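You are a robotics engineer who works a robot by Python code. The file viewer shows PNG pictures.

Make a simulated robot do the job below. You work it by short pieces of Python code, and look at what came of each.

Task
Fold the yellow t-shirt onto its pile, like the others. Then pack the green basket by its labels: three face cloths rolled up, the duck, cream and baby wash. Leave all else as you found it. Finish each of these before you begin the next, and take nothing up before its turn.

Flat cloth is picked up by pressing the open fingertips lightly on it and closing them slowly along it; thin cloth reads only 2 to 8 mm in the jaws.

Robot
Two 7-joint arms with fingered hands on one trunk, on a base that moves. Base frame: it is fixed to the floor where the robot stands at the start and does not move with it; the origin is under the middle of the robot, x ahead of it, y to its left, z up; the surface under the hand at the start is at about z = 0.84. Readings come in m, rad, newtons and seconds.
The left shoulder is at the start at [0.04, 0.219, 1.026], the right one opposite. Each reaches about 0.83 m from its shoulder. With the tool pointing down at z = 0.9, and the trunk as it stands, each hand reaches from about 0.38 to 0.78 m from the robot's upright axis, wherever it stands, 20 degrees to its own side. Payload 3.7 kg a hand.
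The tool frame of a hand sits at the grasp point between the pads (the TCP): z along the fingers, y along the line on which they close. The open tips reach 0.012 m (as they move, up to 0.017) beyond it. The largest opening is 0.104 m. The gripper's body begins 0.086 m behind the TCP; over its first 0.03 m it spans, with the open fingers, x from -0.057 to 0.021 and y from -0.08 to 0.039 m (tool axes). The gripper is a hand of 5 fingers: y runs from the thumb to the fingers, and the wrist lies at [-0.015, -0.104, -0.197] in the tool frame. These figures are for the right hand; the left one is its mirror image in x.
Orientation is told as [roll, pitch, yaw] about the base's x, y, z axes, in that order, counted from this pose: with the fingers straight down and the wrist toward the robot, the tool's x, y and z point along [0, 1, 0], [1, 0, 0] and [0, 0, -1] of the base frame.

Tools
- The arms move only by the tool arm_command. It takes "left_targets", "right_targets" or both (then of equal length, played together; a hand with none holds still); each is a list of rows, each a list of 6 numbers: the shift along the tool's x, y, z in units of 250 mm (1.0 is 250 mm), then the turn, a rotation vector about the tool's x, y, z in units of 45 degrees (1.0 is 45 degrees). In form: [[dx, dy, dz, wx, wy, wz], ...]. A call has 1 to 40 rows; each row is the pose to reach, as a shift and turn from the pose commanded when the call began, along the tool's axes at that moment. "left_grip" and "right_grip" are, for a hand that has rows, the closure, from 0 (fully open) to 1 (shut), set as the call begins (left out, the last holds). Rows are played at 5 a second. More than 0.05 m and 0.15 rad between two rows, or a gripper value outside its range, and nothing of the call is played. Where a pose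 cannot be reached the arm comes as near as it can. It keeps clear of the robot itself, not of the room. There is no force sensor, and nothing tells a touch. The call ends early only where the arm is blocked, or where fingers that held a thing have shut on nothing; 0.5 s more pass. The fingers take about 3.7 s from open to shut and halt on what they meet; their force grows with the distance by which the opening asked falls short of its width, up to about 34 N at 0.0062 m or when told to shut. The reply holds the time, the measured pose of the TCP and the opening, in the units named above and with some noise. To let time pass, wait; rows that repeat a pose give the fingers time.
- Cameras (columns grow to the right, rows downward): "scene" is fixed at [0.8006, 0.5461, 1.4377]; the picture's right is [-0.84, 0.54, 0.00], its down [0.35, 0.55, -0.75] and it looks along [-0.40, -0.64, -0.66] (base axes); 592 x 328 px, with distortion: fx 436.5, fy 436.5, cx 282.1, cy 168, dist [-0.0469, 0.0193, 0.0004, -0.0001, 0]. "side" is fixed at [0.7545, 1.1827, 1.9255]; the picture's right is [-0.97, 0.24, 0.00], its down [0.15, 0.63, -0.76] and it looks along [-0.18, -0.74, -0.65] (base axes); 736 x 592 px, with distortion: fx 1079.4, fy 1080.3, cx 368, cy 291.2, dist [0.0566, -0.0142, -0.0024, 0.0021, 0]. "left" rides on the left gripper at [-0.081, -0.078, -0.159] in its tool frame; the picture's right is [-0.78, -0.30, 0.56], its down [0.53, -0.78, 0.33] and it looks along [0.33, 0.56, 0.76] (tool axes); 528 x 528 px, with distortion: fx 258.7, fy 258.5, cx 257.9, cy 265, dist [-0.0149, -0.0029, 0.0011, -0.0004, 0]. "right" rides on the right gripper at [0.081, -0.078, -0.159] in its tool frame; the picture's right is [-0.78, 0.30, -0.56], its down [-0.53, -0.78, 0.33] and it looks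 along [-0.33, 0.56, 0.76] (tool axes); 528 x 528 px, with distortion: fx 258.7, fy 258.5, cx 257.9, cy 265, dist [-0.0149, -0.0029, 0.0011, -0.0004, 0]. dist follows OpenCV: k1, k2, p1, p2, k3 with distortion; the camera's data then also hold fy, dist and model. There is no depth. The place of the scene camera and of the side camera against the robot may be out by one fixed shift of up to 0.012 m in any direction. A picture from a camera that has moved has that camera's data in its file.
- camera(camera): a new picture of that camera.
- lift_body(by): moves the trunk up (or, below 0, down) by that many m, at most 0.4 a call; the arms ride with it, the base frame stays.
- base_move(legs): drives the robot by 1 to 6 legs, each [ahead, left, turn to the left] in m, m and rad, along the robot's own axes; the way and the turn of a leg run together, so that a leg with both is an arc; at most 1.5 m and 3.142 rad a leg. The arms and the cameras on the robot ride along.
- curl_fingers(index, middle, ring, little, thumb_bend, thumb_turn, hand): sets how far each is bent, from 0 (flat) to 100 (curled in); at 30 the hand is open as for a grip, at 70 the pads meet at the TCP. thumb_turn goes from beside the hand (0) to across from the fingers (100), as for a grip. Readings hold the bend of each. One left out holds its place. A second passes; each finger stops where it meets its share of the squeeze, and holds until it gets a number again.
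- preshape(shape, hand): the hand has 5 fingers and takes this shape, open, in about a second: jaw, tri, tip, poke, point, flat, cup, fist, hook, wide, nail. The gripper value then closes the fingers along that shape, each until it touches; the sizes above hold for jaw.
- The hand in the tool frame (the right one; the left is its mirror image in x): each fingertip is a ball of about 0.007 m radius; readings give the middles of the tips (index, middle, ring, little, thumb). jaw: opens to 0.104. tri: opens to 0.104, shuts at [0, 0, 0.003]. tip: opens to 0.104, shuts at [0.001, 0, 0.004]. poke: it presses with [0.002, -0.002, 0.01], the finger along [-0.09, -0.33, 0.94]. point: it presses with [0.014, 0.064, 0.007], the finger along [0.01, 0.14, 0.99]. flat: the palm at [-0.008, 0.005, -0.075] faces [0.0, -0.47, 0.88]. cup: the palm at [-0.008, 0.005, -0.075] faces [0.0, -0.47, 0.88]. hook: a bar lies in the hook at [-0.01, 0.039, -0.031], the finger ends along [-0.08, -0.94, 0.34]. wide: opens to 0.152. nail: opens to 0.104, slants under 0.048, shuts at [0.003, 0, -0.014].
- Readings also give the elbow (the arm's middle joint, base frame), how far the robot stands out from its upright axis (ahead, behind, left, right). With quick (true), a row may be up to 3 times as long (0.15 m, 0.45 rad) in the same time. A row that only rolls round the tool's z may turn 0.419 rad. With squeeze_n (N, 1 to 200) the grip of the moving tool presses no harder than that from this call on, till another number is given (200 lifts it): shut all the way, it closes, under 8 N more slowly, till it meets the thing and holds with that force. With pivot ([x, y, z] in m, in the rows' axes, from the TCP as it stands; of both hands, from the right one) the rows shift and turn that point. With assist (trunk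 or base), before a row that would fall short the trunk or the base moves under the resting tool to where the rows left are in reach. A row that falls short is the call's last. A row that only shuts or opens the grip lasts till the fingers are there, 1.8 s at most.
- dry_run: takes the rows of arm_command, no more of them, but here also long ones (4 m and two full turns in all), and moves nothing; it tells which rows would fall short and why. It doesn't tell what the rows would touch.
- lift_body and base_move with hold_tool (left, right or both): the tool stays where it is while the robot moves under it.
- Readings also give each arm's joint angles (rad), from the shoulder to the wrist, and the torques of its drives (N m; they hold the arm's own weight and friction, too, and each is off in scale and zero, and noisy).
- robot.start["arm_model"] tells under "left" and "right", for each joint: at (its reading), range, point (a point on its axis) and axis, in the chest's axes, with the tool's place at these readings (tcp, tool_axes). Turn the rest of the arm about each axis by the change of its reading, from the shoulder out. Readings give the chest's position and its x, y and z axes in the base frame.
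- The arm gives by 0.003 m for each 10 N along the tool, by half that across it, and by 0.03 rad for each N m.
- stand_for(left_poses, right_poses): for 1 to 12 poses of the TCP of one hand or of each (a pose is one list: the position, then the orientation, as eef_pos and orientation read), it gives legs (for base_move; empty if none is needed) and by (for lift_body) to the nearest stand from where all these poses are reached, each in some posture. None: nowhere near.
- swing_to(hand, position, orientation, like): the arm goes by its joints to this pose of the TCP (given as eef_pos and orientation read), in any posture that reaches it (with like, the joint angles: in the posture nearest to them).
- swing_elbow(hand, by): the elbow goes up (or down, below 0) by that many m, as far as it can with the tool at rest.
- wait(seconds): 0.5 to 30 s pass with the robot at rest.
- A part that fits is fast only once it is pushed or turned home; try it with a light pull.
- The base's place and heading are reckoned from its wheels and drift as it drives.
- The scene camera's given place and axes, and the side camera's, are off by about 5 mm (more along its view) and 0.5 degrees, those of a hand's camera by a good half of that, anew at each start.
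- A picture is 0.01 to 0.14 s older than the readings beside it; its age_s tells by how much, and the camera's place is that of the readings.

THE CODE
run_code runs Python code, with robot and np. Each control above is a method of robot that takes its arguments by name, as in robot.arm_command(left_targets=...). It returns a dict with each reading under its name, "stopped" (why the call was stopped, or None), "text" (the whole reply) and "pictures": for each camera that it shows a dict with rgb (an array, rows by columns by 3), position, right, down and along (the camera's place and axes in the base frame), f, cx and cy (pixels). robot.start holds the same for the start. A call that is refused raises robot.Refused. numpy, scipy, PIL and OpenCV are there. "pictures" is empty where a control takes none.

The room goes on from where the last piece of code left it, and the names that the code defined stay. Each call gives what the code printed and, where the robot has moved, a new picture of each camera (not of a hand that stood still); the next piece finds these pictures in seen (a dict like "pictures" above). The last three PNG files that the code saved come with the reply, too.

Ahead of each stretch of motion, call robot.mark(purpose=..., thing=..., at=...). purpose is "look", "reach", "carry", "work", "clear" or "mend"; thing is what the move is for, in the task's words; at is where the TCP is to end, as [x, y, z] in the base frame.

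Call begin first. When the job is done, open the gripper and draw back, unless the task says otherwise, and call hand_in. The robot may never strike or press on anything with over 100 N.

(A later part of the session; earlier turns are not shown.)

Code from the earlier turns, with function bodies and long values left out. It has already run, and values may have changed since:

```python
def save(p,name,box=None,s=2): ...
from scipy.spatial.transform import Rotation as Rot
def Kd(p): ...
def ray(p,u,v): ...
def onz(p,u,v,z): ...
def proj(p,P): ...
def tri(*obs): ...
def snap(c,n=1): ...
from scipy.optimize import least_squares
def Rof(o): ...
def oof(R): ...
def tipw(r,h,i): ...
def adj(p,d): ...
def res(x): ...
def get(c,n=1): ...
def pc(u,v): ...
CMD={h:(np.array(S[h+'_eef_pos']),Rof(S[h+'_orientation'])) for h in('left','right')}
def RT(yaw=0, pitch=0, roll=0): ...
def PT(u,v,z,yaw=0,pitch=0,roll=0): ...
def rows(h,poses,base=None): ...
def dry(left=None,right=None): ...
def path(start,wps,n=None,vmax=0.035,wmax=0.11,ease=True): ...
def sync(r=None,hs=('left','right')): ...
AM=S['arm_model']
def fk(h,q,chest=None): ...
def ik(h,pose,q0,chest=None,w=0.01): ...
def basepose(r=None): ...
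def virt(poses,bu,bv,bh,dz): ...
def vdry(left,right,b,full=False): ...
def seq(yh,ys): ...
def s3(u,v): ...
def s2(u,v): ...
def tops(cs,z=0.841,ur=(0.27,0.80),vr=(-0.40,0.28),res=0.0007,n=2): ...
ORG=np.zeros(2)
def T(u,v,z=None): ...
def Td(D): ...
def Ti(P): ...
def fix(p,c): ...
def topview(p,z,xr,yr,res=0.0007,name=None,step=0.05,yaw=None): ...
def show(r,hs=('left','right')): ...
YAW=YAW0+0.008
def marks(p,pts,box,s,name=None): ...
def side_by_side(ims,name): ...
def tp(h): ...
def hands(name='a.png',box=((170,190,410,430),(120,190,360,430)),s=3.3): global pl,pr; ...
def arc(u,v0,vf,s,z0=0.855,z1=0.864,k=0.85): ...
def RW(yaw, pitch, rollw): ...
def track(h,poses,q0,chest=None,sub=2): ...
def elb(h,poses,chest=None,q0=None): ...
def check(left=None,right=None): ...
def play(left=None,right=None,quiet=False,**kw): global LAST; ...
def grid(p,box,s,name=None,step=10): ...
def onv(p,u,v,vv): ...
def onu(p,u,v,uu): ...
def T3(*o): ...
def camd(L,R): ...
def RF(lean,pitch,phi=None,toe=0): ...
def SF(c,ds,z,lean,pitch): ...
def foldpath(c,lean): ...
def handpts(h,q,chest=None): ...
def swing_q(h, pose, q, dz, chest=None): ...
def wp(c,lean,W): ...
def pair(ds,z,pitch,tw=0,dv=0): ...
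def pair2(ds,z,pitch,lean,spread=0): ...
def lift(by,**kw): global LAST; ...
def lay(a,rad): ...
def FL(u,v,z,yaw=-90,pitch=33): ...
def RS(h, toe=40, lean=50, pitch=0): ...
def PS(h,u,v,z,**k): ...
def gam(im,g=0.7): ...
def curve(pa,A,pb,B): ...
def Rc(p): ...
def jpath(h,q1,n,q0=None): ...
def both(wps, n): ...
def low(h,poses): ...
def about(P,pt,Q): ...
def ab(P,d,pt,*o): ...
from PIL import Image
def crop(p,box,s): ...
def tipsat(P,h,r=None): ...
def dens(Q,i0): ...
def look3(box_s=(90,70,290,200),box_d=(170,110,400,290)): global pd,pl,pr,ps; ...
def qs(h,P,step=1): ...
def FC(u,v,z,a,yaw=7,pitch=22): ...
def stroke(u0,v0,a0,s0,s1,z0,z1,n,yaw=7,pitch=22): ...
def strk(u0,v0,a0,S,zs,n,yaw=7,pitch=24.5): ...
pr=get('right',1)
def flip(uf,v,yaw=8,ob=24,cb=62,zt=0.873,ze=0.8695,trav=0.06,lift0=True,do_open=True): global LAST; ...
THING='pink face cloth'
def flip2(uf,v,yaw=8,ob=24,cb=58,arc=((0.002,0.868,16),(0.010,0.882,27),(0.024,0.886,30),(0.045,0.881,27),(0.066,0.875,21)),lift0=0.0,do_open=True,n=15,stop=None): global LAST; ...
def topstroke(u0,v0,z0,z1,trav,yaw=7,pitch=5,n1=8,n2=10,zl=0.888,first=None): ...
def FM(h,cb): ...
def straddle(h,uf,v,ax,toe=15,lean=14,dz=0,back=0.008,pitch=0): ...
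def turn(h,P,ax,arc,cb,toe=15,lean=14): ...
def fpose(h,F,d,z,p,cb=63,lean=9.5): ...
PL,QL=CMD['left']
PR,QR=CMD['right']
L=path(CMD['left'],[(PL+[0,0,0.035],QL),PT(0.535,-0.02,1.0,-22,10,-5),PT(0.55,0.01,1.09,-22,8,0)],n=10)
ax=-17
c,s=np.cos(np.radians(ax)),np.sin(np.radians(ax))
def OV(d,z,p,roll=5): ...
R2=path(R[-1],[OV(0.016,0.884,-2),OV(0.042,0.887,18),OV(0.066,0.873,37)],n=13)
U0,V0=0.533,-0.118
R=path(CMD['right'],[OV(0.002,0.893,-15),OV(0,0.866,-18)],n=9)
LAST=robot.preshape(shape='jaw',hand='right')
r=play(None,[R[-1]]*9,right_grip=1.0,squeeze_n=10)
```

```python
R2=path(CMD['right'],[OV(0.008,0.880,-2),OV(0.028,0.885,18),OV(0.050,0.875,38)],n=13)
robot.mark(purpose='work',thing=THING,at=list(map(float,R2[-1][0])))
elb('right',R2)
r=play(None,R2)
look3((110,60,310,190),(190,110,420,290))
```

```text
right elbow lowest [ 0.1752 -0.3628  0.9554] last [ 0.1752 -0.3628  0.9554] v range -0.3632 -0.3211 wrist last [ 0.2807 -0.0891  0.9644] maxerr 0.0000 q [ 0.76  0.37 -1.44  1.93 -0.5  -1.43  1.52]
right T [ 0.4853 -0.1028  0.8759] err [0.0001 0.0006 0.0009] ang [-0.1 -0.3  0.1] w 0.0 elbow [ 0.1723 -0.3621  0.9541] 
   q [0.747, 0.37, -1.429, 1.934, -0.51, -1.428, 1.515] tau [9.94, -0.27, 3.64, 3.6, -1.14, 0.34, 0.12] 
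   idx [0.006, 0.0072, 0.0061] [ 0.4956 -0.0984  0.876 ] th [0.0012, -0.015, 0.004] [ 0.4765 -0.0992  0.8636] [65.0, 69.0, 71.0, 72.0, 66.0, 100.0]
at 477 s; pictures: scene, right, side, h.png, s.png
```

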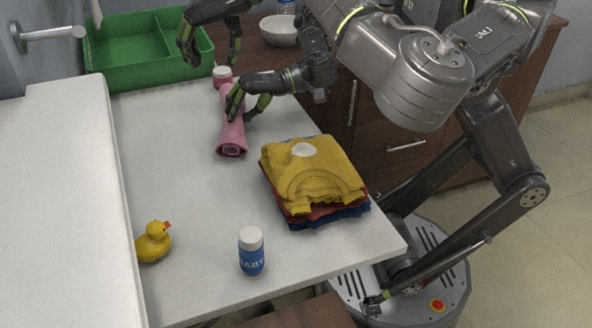

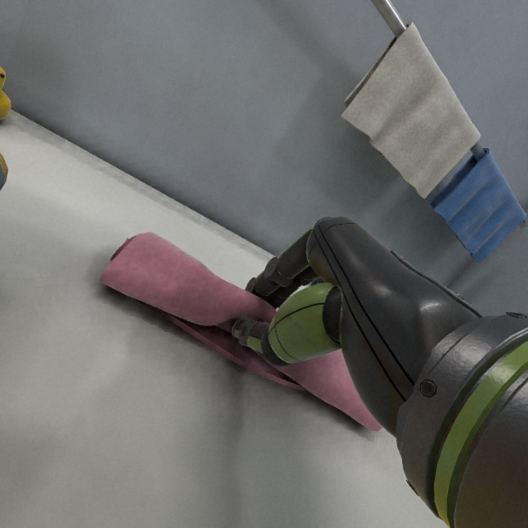

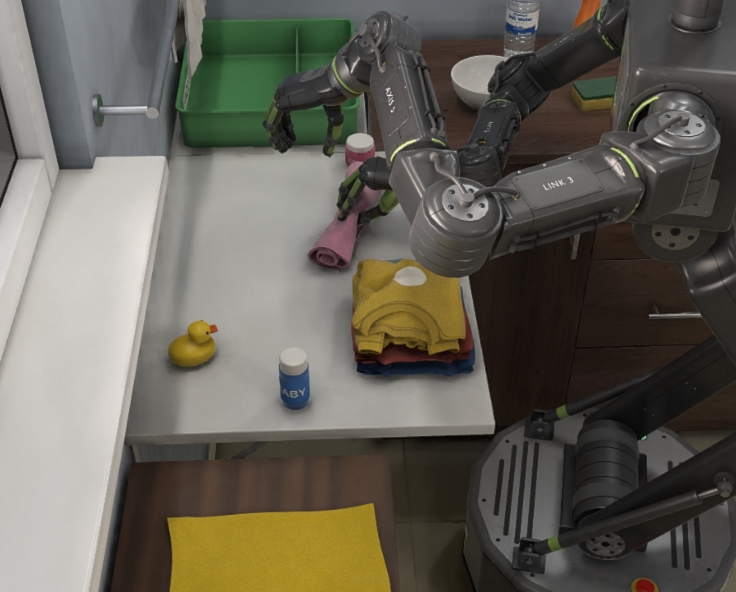

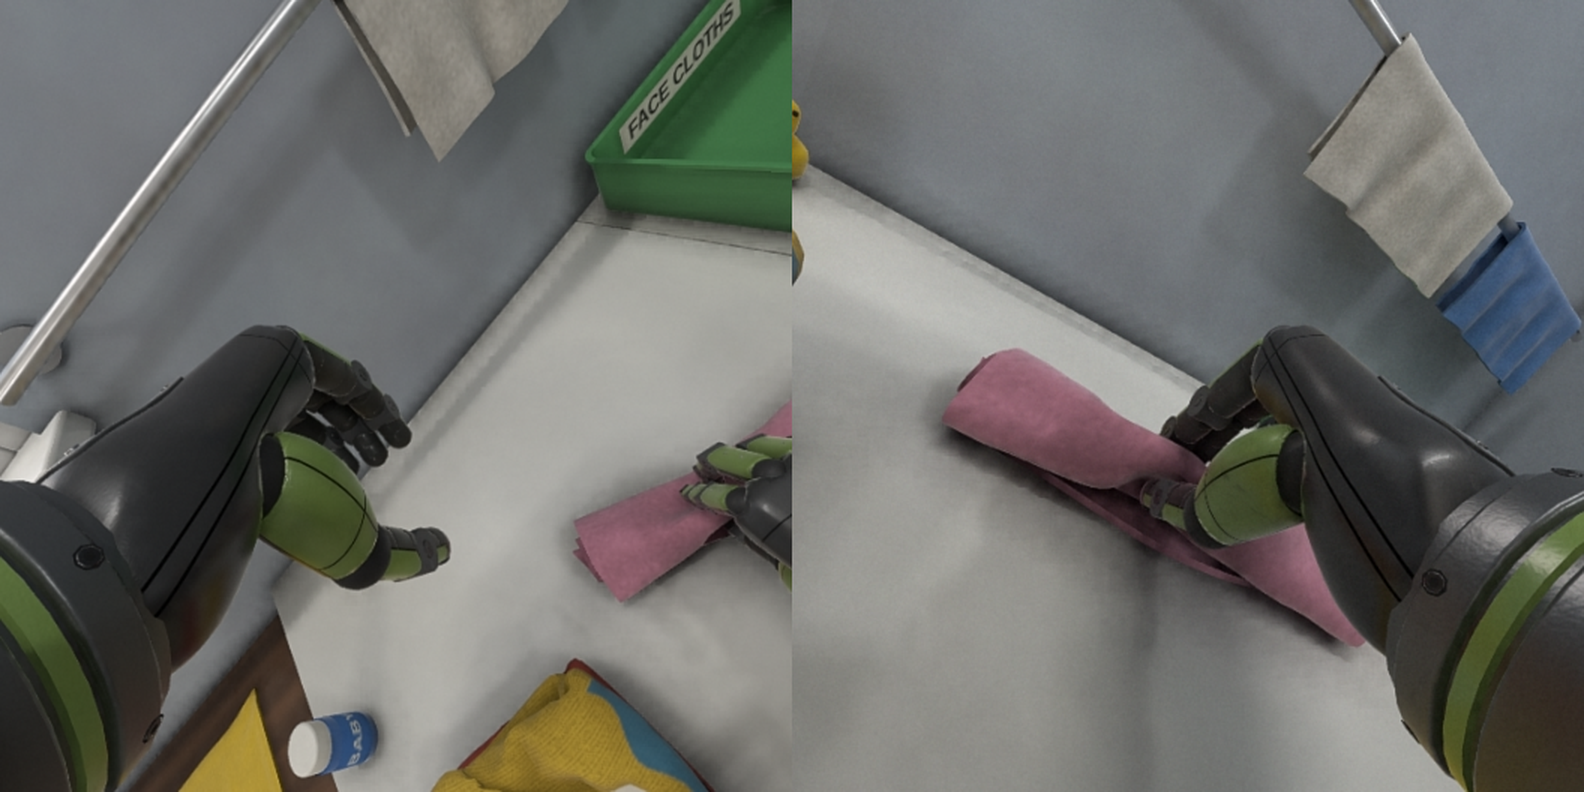

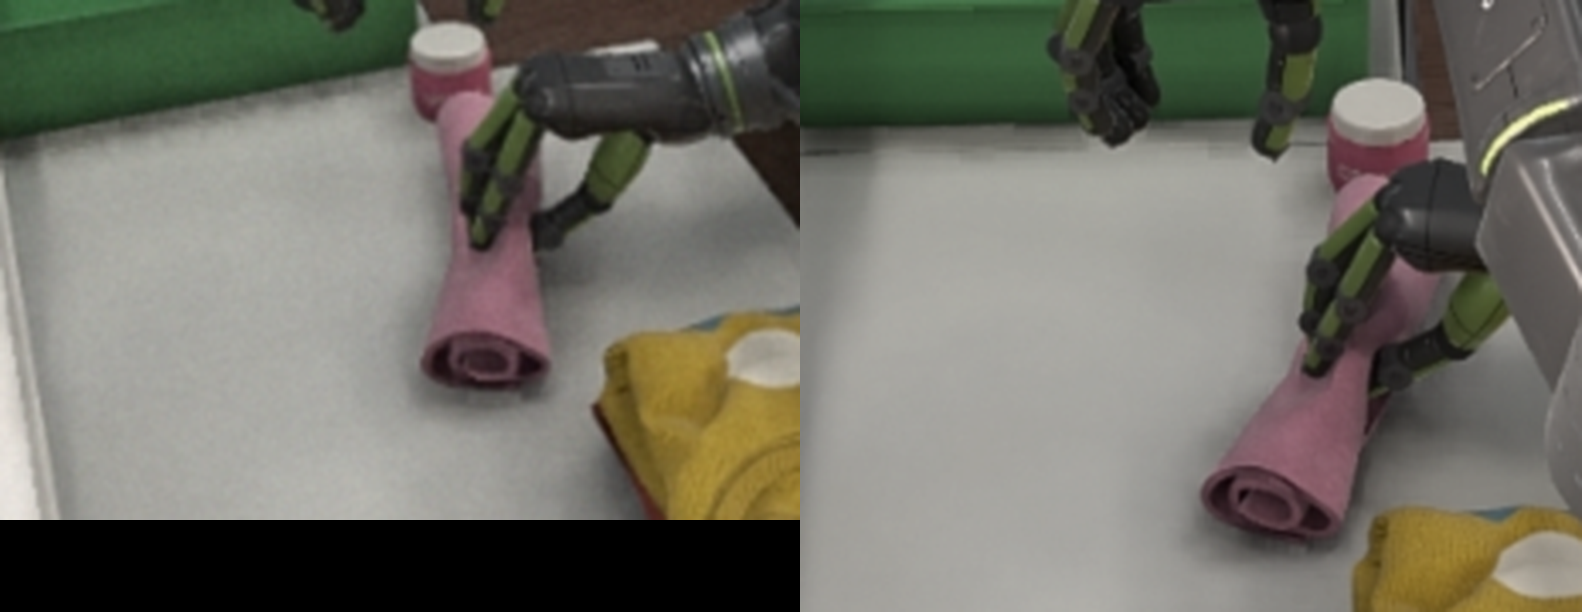

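```python
R=path(CMD['right'],[OV(0.066,0.873,27),OV(0.083,0.871,16)],n=7,ease=False)
R+=path(R[-1],[OV(0.080,0.89,8),OV(0.06,0.905,-6)],n=5)
robot.mark(purpose='work',thing=THING,at=list(map(float,R[-1][0])))
elb('right',R)
r=play(None,R,right_grip=0.4)
look3((110,60,310,190),(190,110,420,290))
o=tops(['side'],z=0.856,ur=(0.38,0.68),vr=(-0.32,0.06),res=0.0005)
```

```text
right elbow lowest [ 0.1747 -0.3615  0.9551] last [ 0.2312 -0.3354  0.9991] v range -0.3615 -0.3354 wrist last [ 0.387  -0.1129  1.11  ] maxerr 0.0000 q [ 0.94  0.23 -1.03  1.78  0.5  -1.72  1.14]
right T [ 0.4762 -0.1     0.906 ] err [0.0006 0.0004 0.001 ] ang [-0.1 -0.4  0.1] w 0.0633 elbow [ 0.2304 -0.3367  1.    ] 
   q [0.944, 0.239, -1.031, 1.794, 0.499, -1.717, 1.145] tau [13.07, -0.77, 4.45, 3.49, -0.43, 0.39, 0.02] 
   idx [0.006, 0.0385, 0.0044] [ 0.5146 -0.1023  0.8984] th [0.0004, -0.039, 0.0032] [ 0.4382 -0.0906  0.9067] [46.0, 46.0, 46.0, 46.0, 46.0, 100.0]
at 479 s; pictures: scene, right, side, h.png, s.png, top_side.png
```

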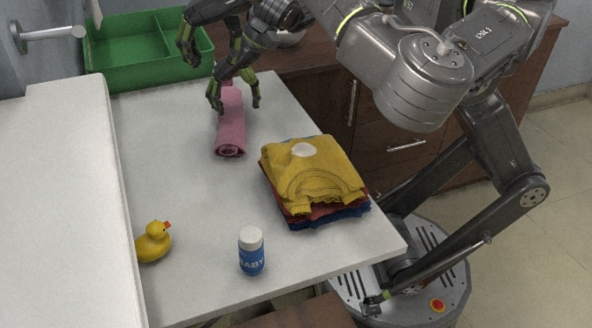

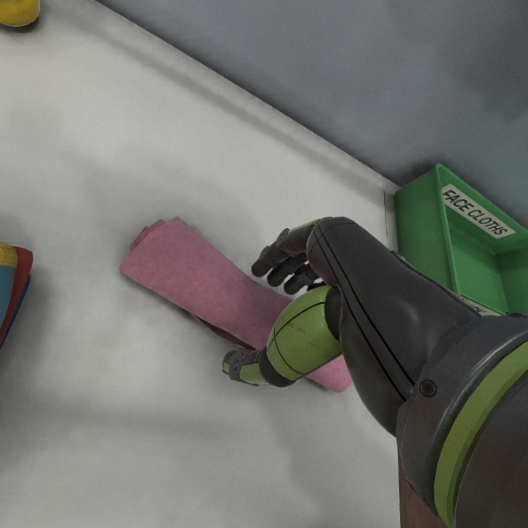

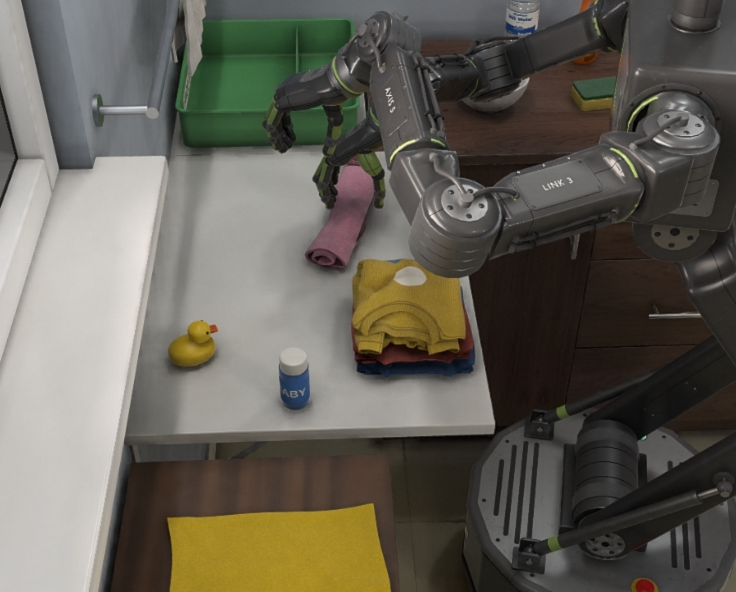

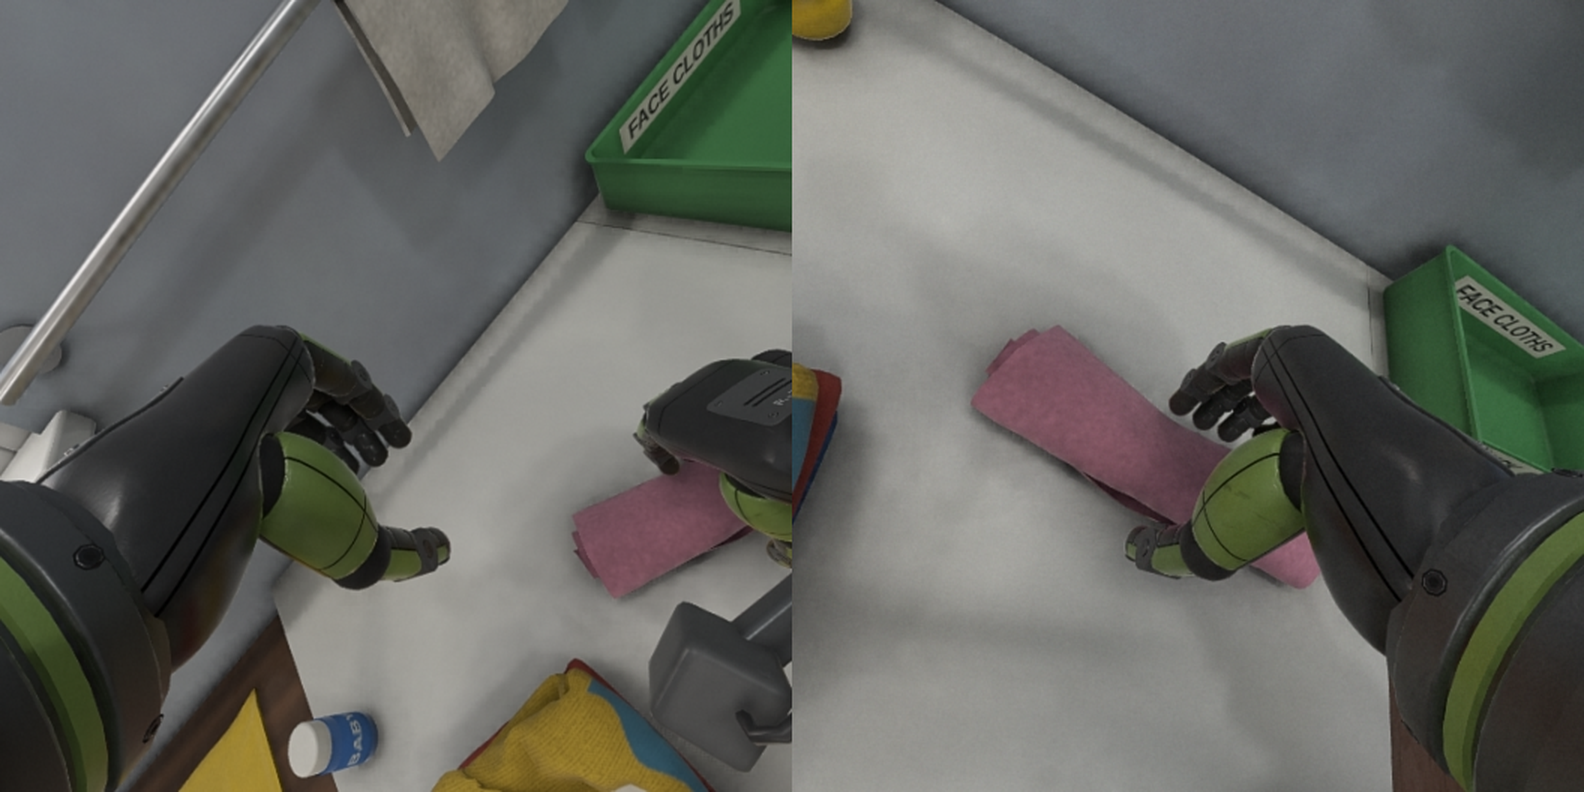

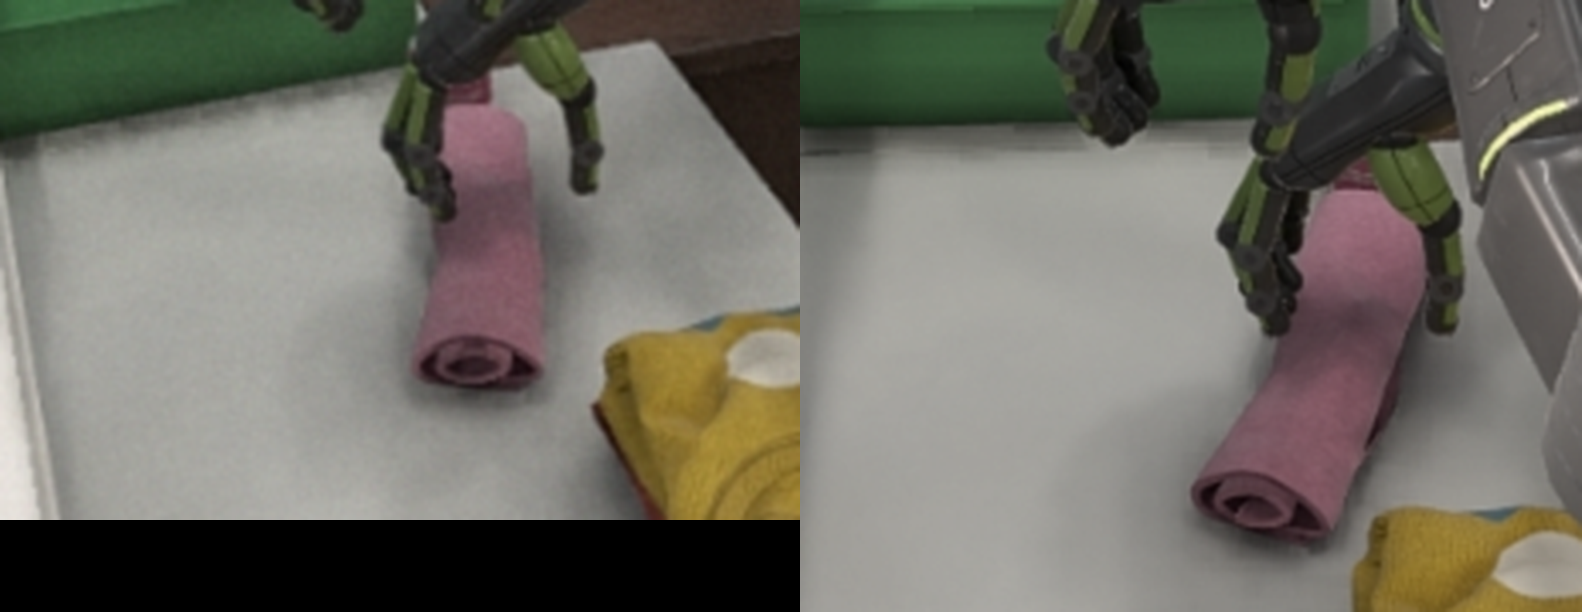

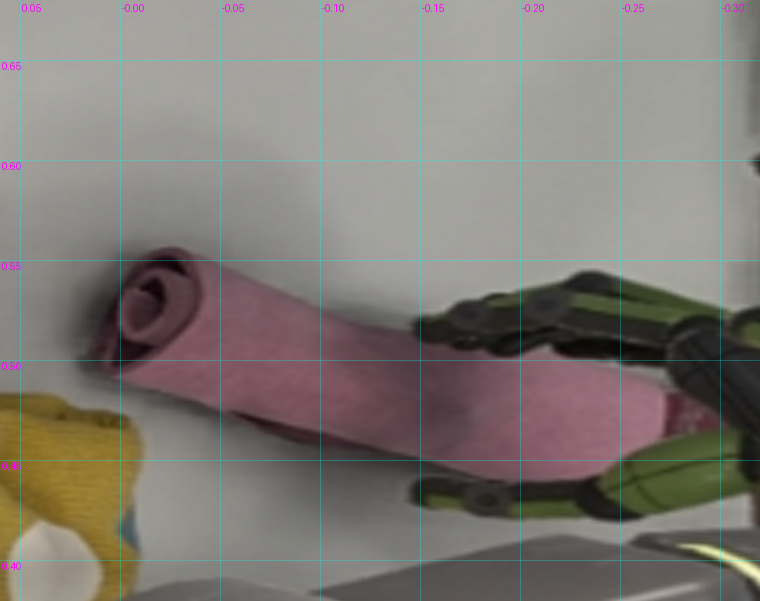

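```python
U0,V0=0.490,-0.112
R=path(CMD['right'],[OV(0.002,0.885,-12),OV(0,0.8635,-13)],n=6)
robot.mark(purpose='reach',thing=THING,at=list(map(float,R[-1][0])))
r=play(None,R,quiet=True)
print(tipsat((np.array(r['right_eef_pos']),Rof(r['right_orientation'])),'right').round(3))
r=play(None,[R[-1]]*9,right_grip=1.0,squeeze_n=10)
R=path(CMD['right'],[OV(0,0.90,-4),PT(0.52,-0.14,0.96,-9,10,3),PT(0.56,-0.20,1.0,-4,18,0)],n=11)
robot.mark(purpose='carry',thing=THING,at=list(map(float,T(0.735,-0.50,0.87))))
print(camd([CMD['left']]*len(R),R)); elb('right',R)
r=play(None,R)
look3((90,20,290,150),(170,60,400,240))
```

```text
[[ 0.527 -0.114  0.852]
 [ 0.524 -0.131  0.851]
 [ 0.519 -0.147  0.853]
 [ 0.52  -0.163  0.863]
 [ 0.453 -0.102  0.87 ]]
right T [ 0.4903 -0.1118  0.864 ] err [0.0003 0.0002 0.0005] ang [-0.2 -0.  -0. ] w 0.0004 elbow [ 0.2285 -0.3319  0.994 ] 
   q [0.922, 0.223, -1.009, 1.606, 0.571, -1.632, 1.052] tau [13.3, -0.88, 3.89, 3.22, -0.26, 0.37, 0.04] 
   idx [0.0053, 0.0059, 0.005] [ 0.4962 -0.1073  0.8583] th [0.0003, -0.02, 0.0039] [ 0.4706 -0.1066  0.8647] [68.0, 70.0, 71.0, 72.0, 63.0, 100.0]
[0.19 0.18 0.17 0.15 0.14 0.13 0.13 0.13 0.13 0.13 0.14]
right elbow lowest [ 0.2288 -0.3347  0.9946] last [ 0.2171 -0.4051  1.0436] v range -0.4051 -0.3347 wrist last [ 0.399  -0.2037  1.1553] maxerr 0.0000 q [ 1.07  0.47 -0.98  1.81  0.42 -1.38  0.88]
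right T [ 0.5596 -0.2001  1.001 ] err [-0.0004 -0.0001  0.001 ] ang [-0.2 -0.2 -0.2] w 0.0004 elbow [ 0.2166 -0.4075  1.047 ] 
   q [1.08, 0.475, -0.991, 1.826, 0.426, -1.388, 0.895] tau [14.8, 0.32, 5.46, 2.41, -0.83, 0.66, 0.07] 
   idx [0.0053, 0.0059, 0.005] [ 0.5672 -0.1954  0.9981] th [0.0016, -0.0195, 0.0037] [ 0.5424 -0.1973  0.9914] [67.0, 70.0, 71.0, 72.0, 63.0, 100.0]
at 490 s; pictures: scene, right, side, h.png, s.png
```

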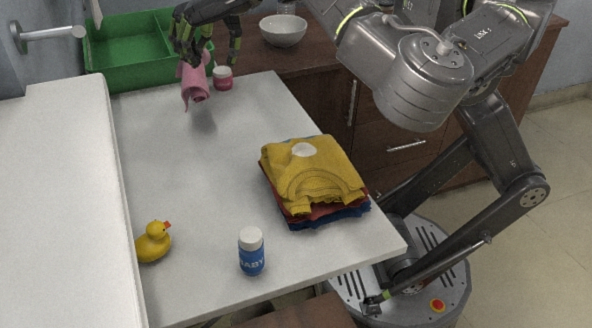

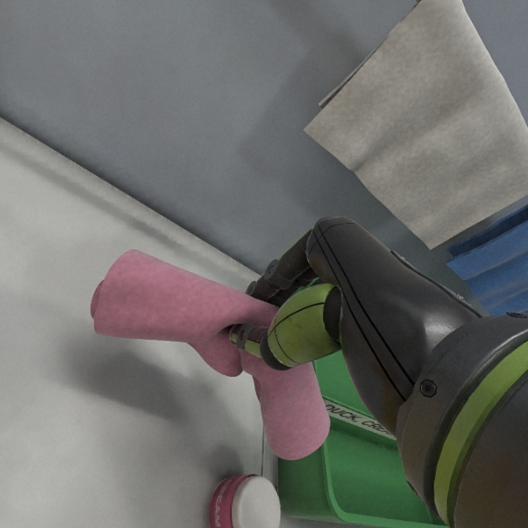

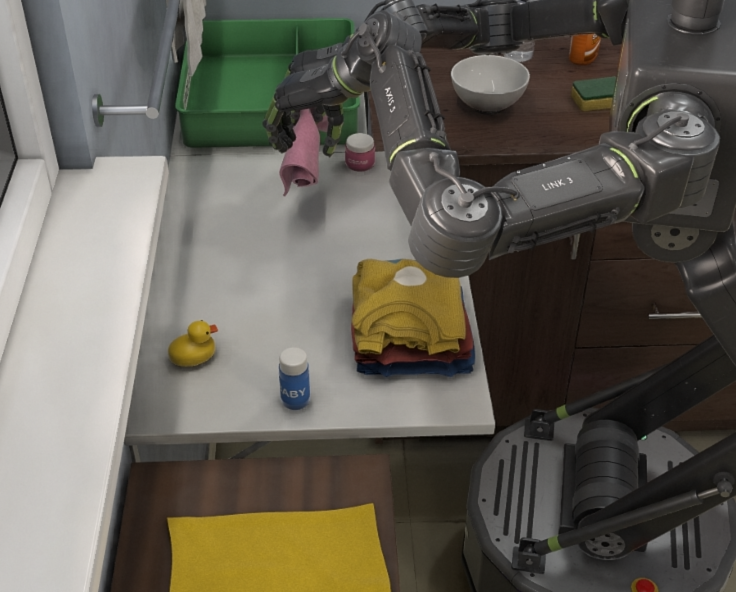

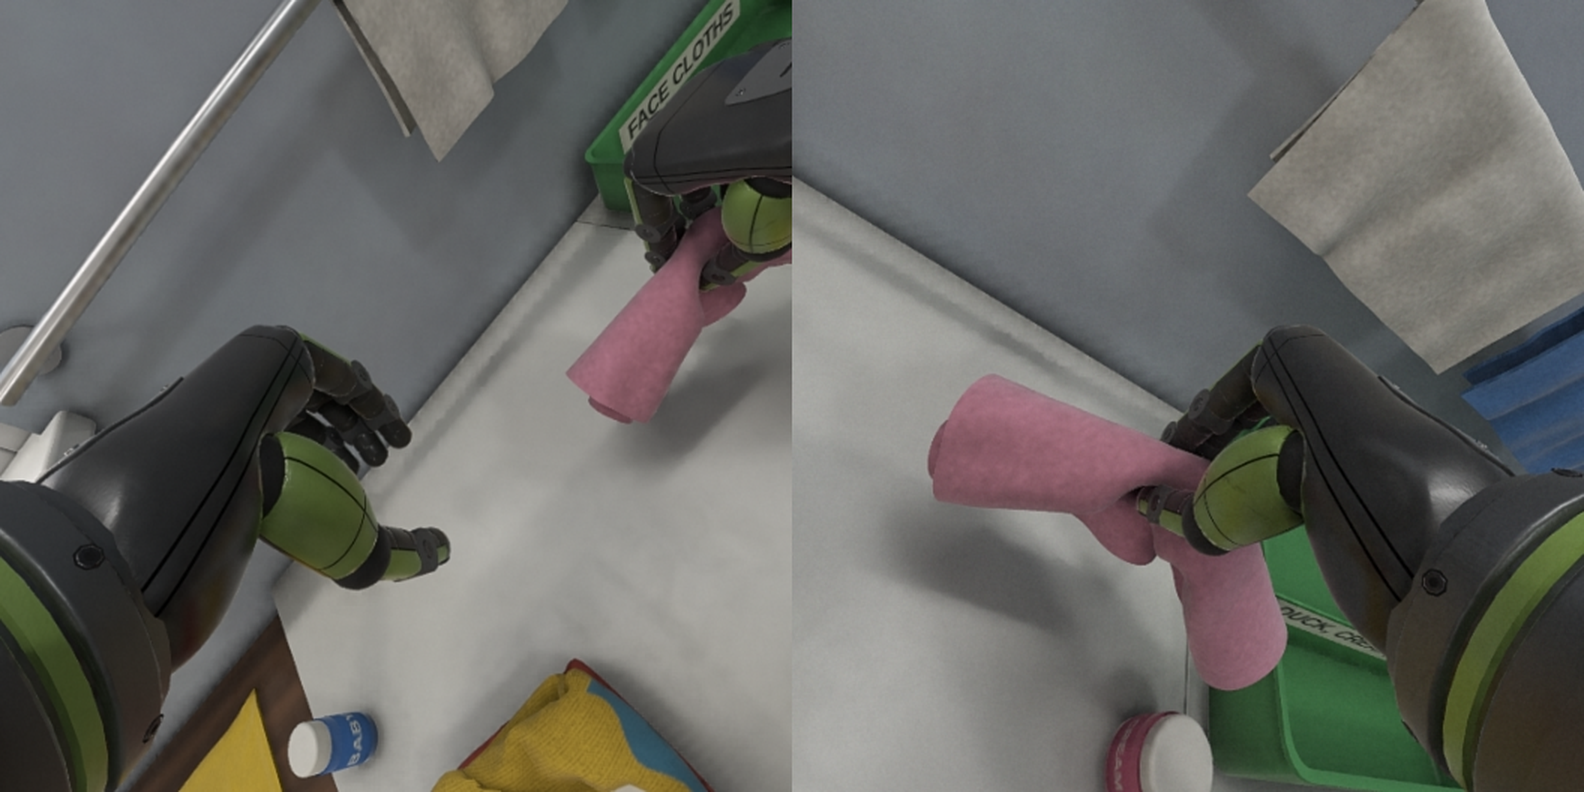

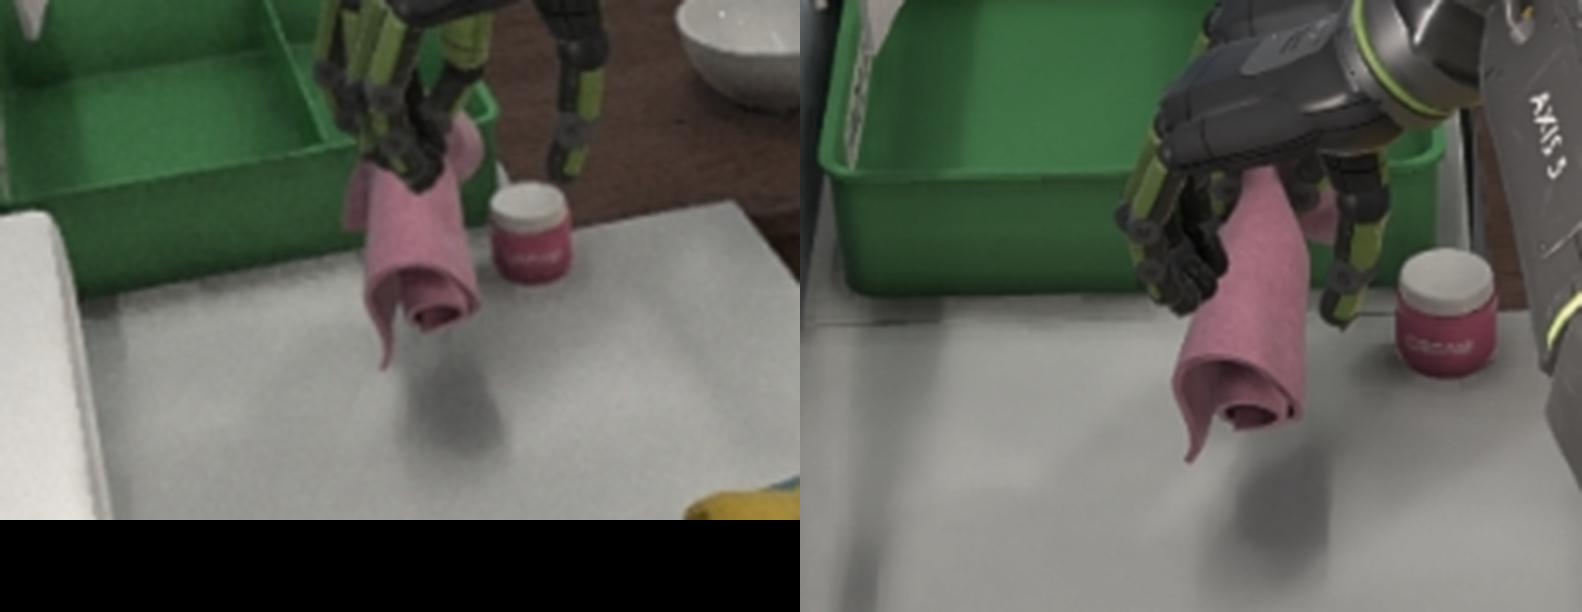

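```python
ref_l=get('left',3); ref_r=get('right',3); b0=LAST['robot x, y, heading']
robot.mark(purpose='carry',thing=THING,at=list(map(float,T(0.735,-0.50,0.87))))
r=robot.base_move(legs=[[0.0348,0.0039,0.222]],hold_tool='both'); LAST=r
print(r.get('stopped'),b0,r['robot x, y, heading'],Ti(r['chest position'])); show(r)
aft_l=get('left',3); aft_r=get('right',3)
Image.fromarray(np.vstack([np.hstack([ref_l['rgb'],aft_l['rgb']]),np.hstack([ref_r['rgb'],aft_r['rgb']])]).astype(np.uint8)).save('h.png')
```

```text
None [0.0021, 0.0007, -0.411] [0.0326, -0.0091, -0.191] [ 0.0375 -0.0015  1.1728]
left T [0.5497 0.0074 1.0904] err [-0.0003 -0.0026  0.0004] ang [-0.  -0.   0.1] w 0.0422 elbow [0.3655 0.3458 1.1937] 
   q [1.625, 0.478, -1.306, 1.859, 1.038, -1.4, 0.995] tau [8.94, -0.25, 7.94, -0.59, -0.91, 0.48, -0.29] 
   idx [-0.0064, 0.0174, 0.004] [ 0.5638 -0.0051  1.0889] th [-0.0033, -0.0389, 0.0035] [0.5132 0.0185 1.0815] [62.0, 63.0, 63.0, 63.0, 50.0, 98.0]
right T [ 0.5584 -0.2035  1.0009] err [-0.0016 -0.0035  0.0009] ang [ 0.1 -0.2 -0.2] w 0.0004 elbow [ 0.2624 -0.4446  1.0512] 
   q [0.935, 0.833, -0.867, 2.169, 0.447, -1.518, 1.051] tau [11.26, 3.53, 5.12, 1.14, -0.89, 0.76, 0.01] 
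   idx [0.0053, 0.0059, 0.005] [ 0.566  -0.1987  0.998 ] th [0.0023, -0.0192, 0.0044] [ 0.5418 -0.1999  0.9907] [67.0, 70.0, 71.0, 72.0, 63.0, 100.0]
at 494 s; pictures: scene, side, h.png
```

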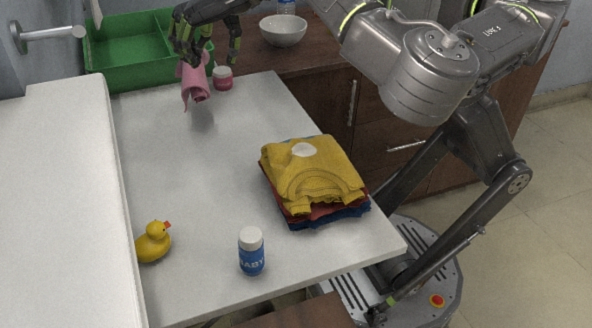

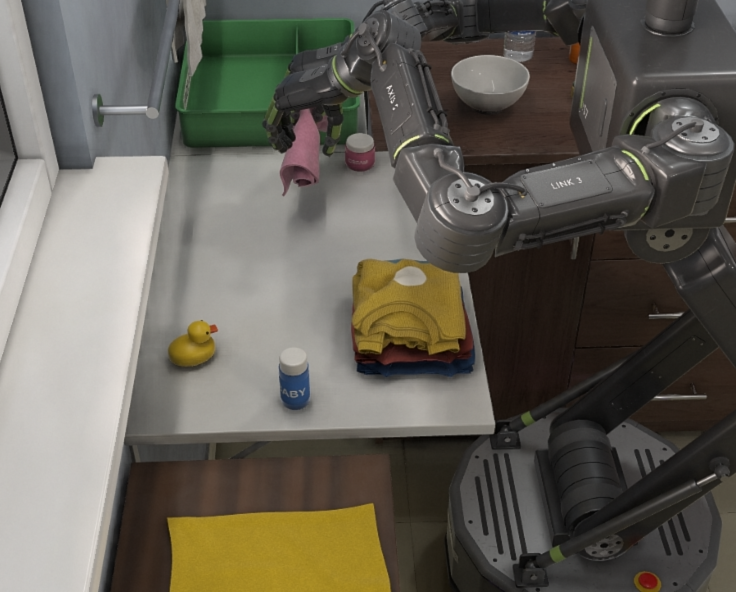

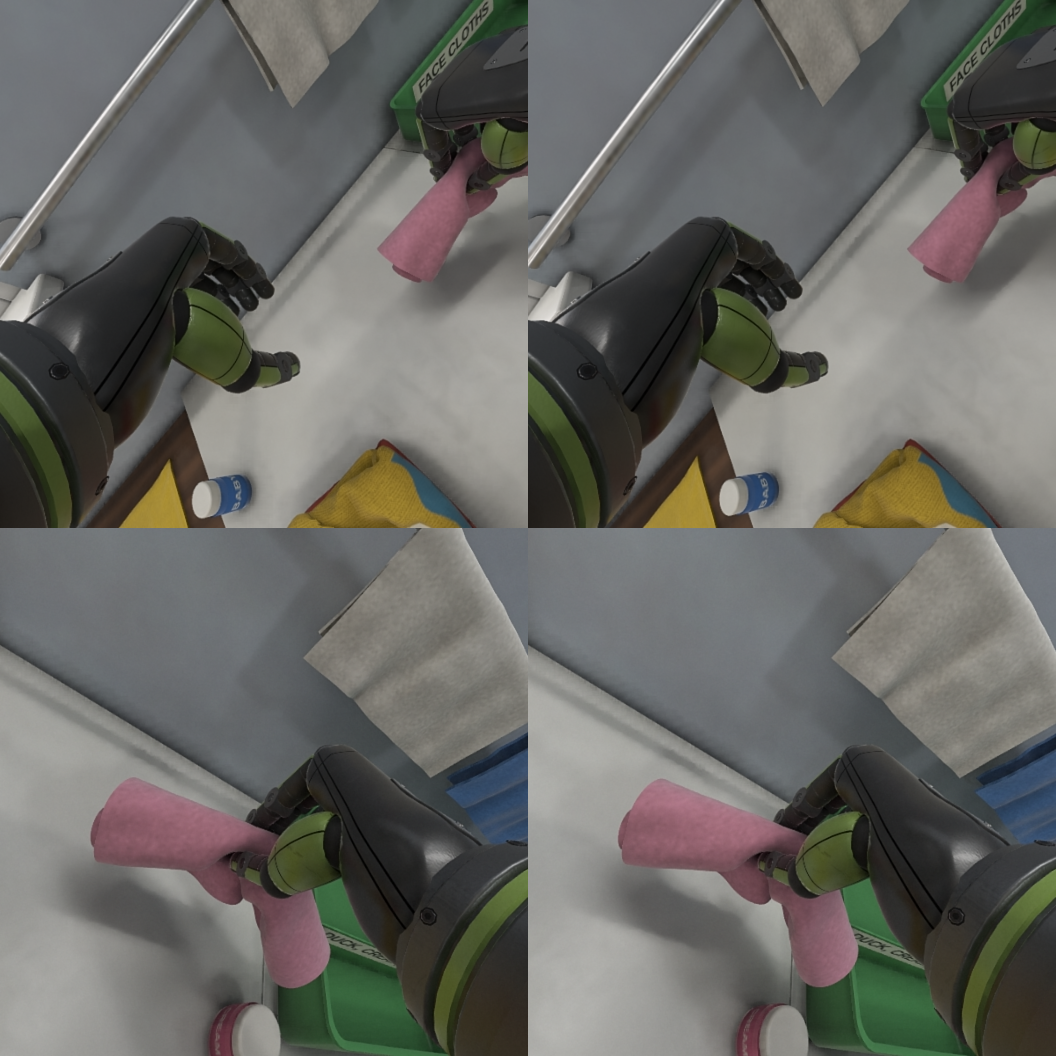

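```python
import cv2
sync()
def lk(a,b,pts):
    ga=cv2.cvtColor(a['rgb'].astype(np.uint8),cv2.COLOR_RGB2GRAY); gb=cv2.cvtColor(b['rgb'].astype(np.uint8),cv2.COLOR_RGB2GRAY)
    q,st,_=cv2.calcOpticalFlowPyrLK(ga,gb,np.float32(pts).reshape(-1,1,2),None,winSize=(21,21),maxLevel=2); return q.reshape(-1,2)
obs=[]
for a,b,P in ((ref_l,aft_l,[((292,105),'u',0.717),((392,103),'z',0.92),((207,497),'z',0.923),((383,442),'z',0.88),((273,90),'u',0.743),((5,266),'u',0.731),((425,90),'u',0.785),((171,462),'z',0.5)][:7]),
              (ref_r,aft_r,[((305,131),'u',0.717),((431,248),'u',0.717),((255,503),'z',0.886),((345,412),'z',0.90),((320,104),'u',0.743)])):
    q=lk(a,b,[p[0] for p in P])
    for (px,k,val),qq in zip(P,q):
        X=onz(a,*px,val) if k=='z' else T(*onu(a,*px,val)); obs.append((X,b,qq)); print(Ti(X),px,qq.round(1))
def resid(x):
    M=Rot.from_euler('z',x[2]).as_matrix(); return np.concatenate([proj(b,M@X+[x[0],x[1],0])[0]-qq for X,b,qq in obs])
s=least_squares(resid,[0,0,0]); print(s.x,np.abs(resid([0,0,0])).mean(),np.abs(s.fun).mean())
M=Rot.from_euler('z',s.x[2]).as_matrix(); X=T(0.6,-0.15,0.85); print('shift at work area',Td(M@X+[s.x[0],s.x[1],0]-X))
DR=s.x
```

```text
[ 0.717  -0.1778  1.0923] (292, 105) [294.4 103.2]
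[ 0.774  -0.3665  0.92  ] (392, 103) [394.6 102. ]
[0.5644 0.2655 0.923 ] (207, 497) [206.  494.3]
[0.4778 0.0532 0.88  ] (383, 442) [382.1 441.9]
[ 0.743  -0.1808  1.1106] (273, 90) [275.1  88.2]
[0.731  0.1452 1.216 ] (5, 266) [  5.6 263.7]
[ 0.785  -0.4576  0.8654] (425, 90) [428.2  89.1]
[ 0.717  -0.1806  1.0911] (305, 131) [304.7 131.1]
[ 0.717  -0.4108  1.0968] (431, 248) [432.2 248.5]
[ 0.4638 -0.2989  0.886 ] (255, 503) [601.  410.1]
[ 0.5678 -0.4352  0.9   ] (345, 412) [345.8 413.3]
[ 0.743  -0.1806  1.1152] (320, 104) [320.2 103.7]
[-0.01887372 -0.15334413  0.15730688] 20.413677196195675 32.3607532298095
shift at work area [ 0.0264 -0.0583 -0.    ]
at 494 s; pictures: none, as the robot has not moved
```

```python
obs.pop(9)
s=least_squares(resid,[0,0,0]); print(s.x,np.abs(resid([0,0,0])).mean(),np.abs(s.fun).mean())
M=Rot.from_euler('z',s.x[2]).as_matrix(); X=T(0.6,-0.15,0.85); print('shift at work area',Td(M@X+[s.x[0],s.x[1],0]-X))
DR=s.x
pd=get('side',2)
topview(pd,0.92,(0.42,0.83),(-0.76,-0.30),res=0.0006,yaw=YAW,name='a.png')
topview(pd,0.842,(0.42,0.83),(-0.76,-0.30),res=0.0006,yaw=YAW,name='b.png')
```

```text
[ 2.14678918e-05  6.55047392e-04 -5.90224387e-03] 2.312779949636985 0.15962149700534278
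shift at work area [-0.001  -0.0029  0.    ]
at 494 s; pictures: a.png, b.png
```

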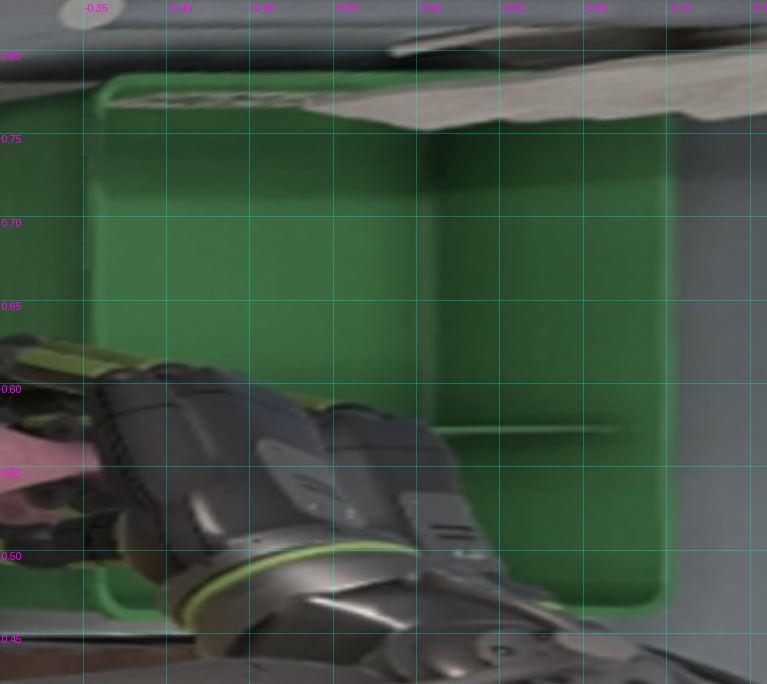

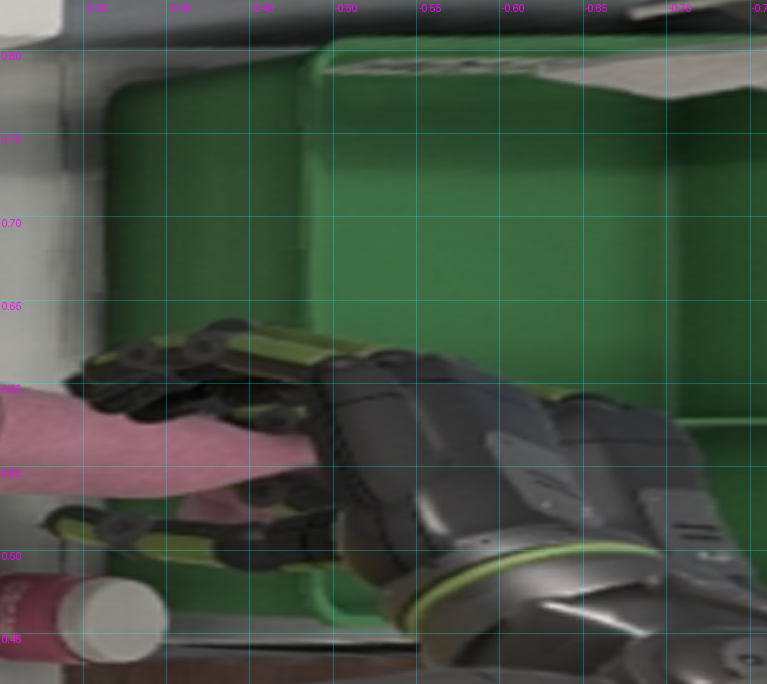

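```python
ORG=(Rot.from_euler('z',DR[2]).as_matrix()@np.r_[ORG,0])[:2]+DR[:2]; YAW=YAW+DR[2]; print(YAW,ORG)
R=path(CMD['right'],[PT(0.585,-0.27,1.04,-3,22,0),PT(0.62,-0.42,1.045,0,26,0),PT(0.655,-0.505,1.02,2,28,0),PT(0.668,-0.51,0.975,2,29,0)],n=14)
R2=path(R[-1],[PT(0.682,-0.51,0.935,2,30,0),PT(0.712,-0.51,0.895,2,31,0),PT(0.731,-0.51,0.874,2,32,0)],n=9)
qs('right',R+R2,4)
if check(None,R+R2):
    r=play(None,R)
    look3((70,0,270,130),(160,0,390,180))
```

```text
-0.19512444934402154 [2.14678918e-05 6.55047392e-04]
[ 0.95  0.87 -0.84  2.15  0.49 -1.47  1.01] [ 0.26 -0.46  1.06] 0.0
[ 0.91  1.1  -0.72  2.03  0.66 -1.16  0.84] [ 0.21 -0.5   1.09] 0.0
[ 0.86  1.28 -0.69  1.7   0.99 -0.74  0.46] [ 0.16 -0.52  1.12] 0.0
[ 0.86  1.19 -0.72  1.32  1.35 -0.53 -0.06] [ 0.18 -0.51  1.1 ] 0.0
[ 0.79  1.09 -0.73  1.18  1.43 -0.39 -0.23] [ 0.2  -0.5   1.07] 0.0
[ 0.82  0.88 -0.66  0.88  1.66 -0.37 -0.67] [ 0.24 -0.46  1.04] 0.0
right elbow lowest [ 0.2652 -0.4347  1.0302] last [ 0.2652 -0.4347  1.0302] v range -0.5226 -0.4347 wrist last [ 0.5385 -0.5317  0.9859] maxerr 0.0000 q [ 0.85  0.77 -0.57  0.7   1.77 -0.4  -0.93]
every row is in reach
right T [ 0.6684 -0.5089  0.9755] err [0.0004 0.0011 0.0005] ang [ 0.   0.  -0.2] w 0.0 elbow [ 0.1863 -0.505   1.089 ] 
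   q [0.805, 1.159, -0.696, 1.281, 1.344, -0.478, -0.096] tau [11.59, 10.25, 5.97, 1.97, 0.03, 1.21, 0.1] 
   idx [0.0053, 0.0059, 0.005] [ 0.6759 -0.5034  0.974 ] th [0.0022, -0.0178, 0.0043] [ 0.6549 -0.5071  0.9631] [67.0, 70.0, 71.0, 72.0, 63.0, 100.0]
at 498 s; pictures: scene, right, side, h.png, s.png
```

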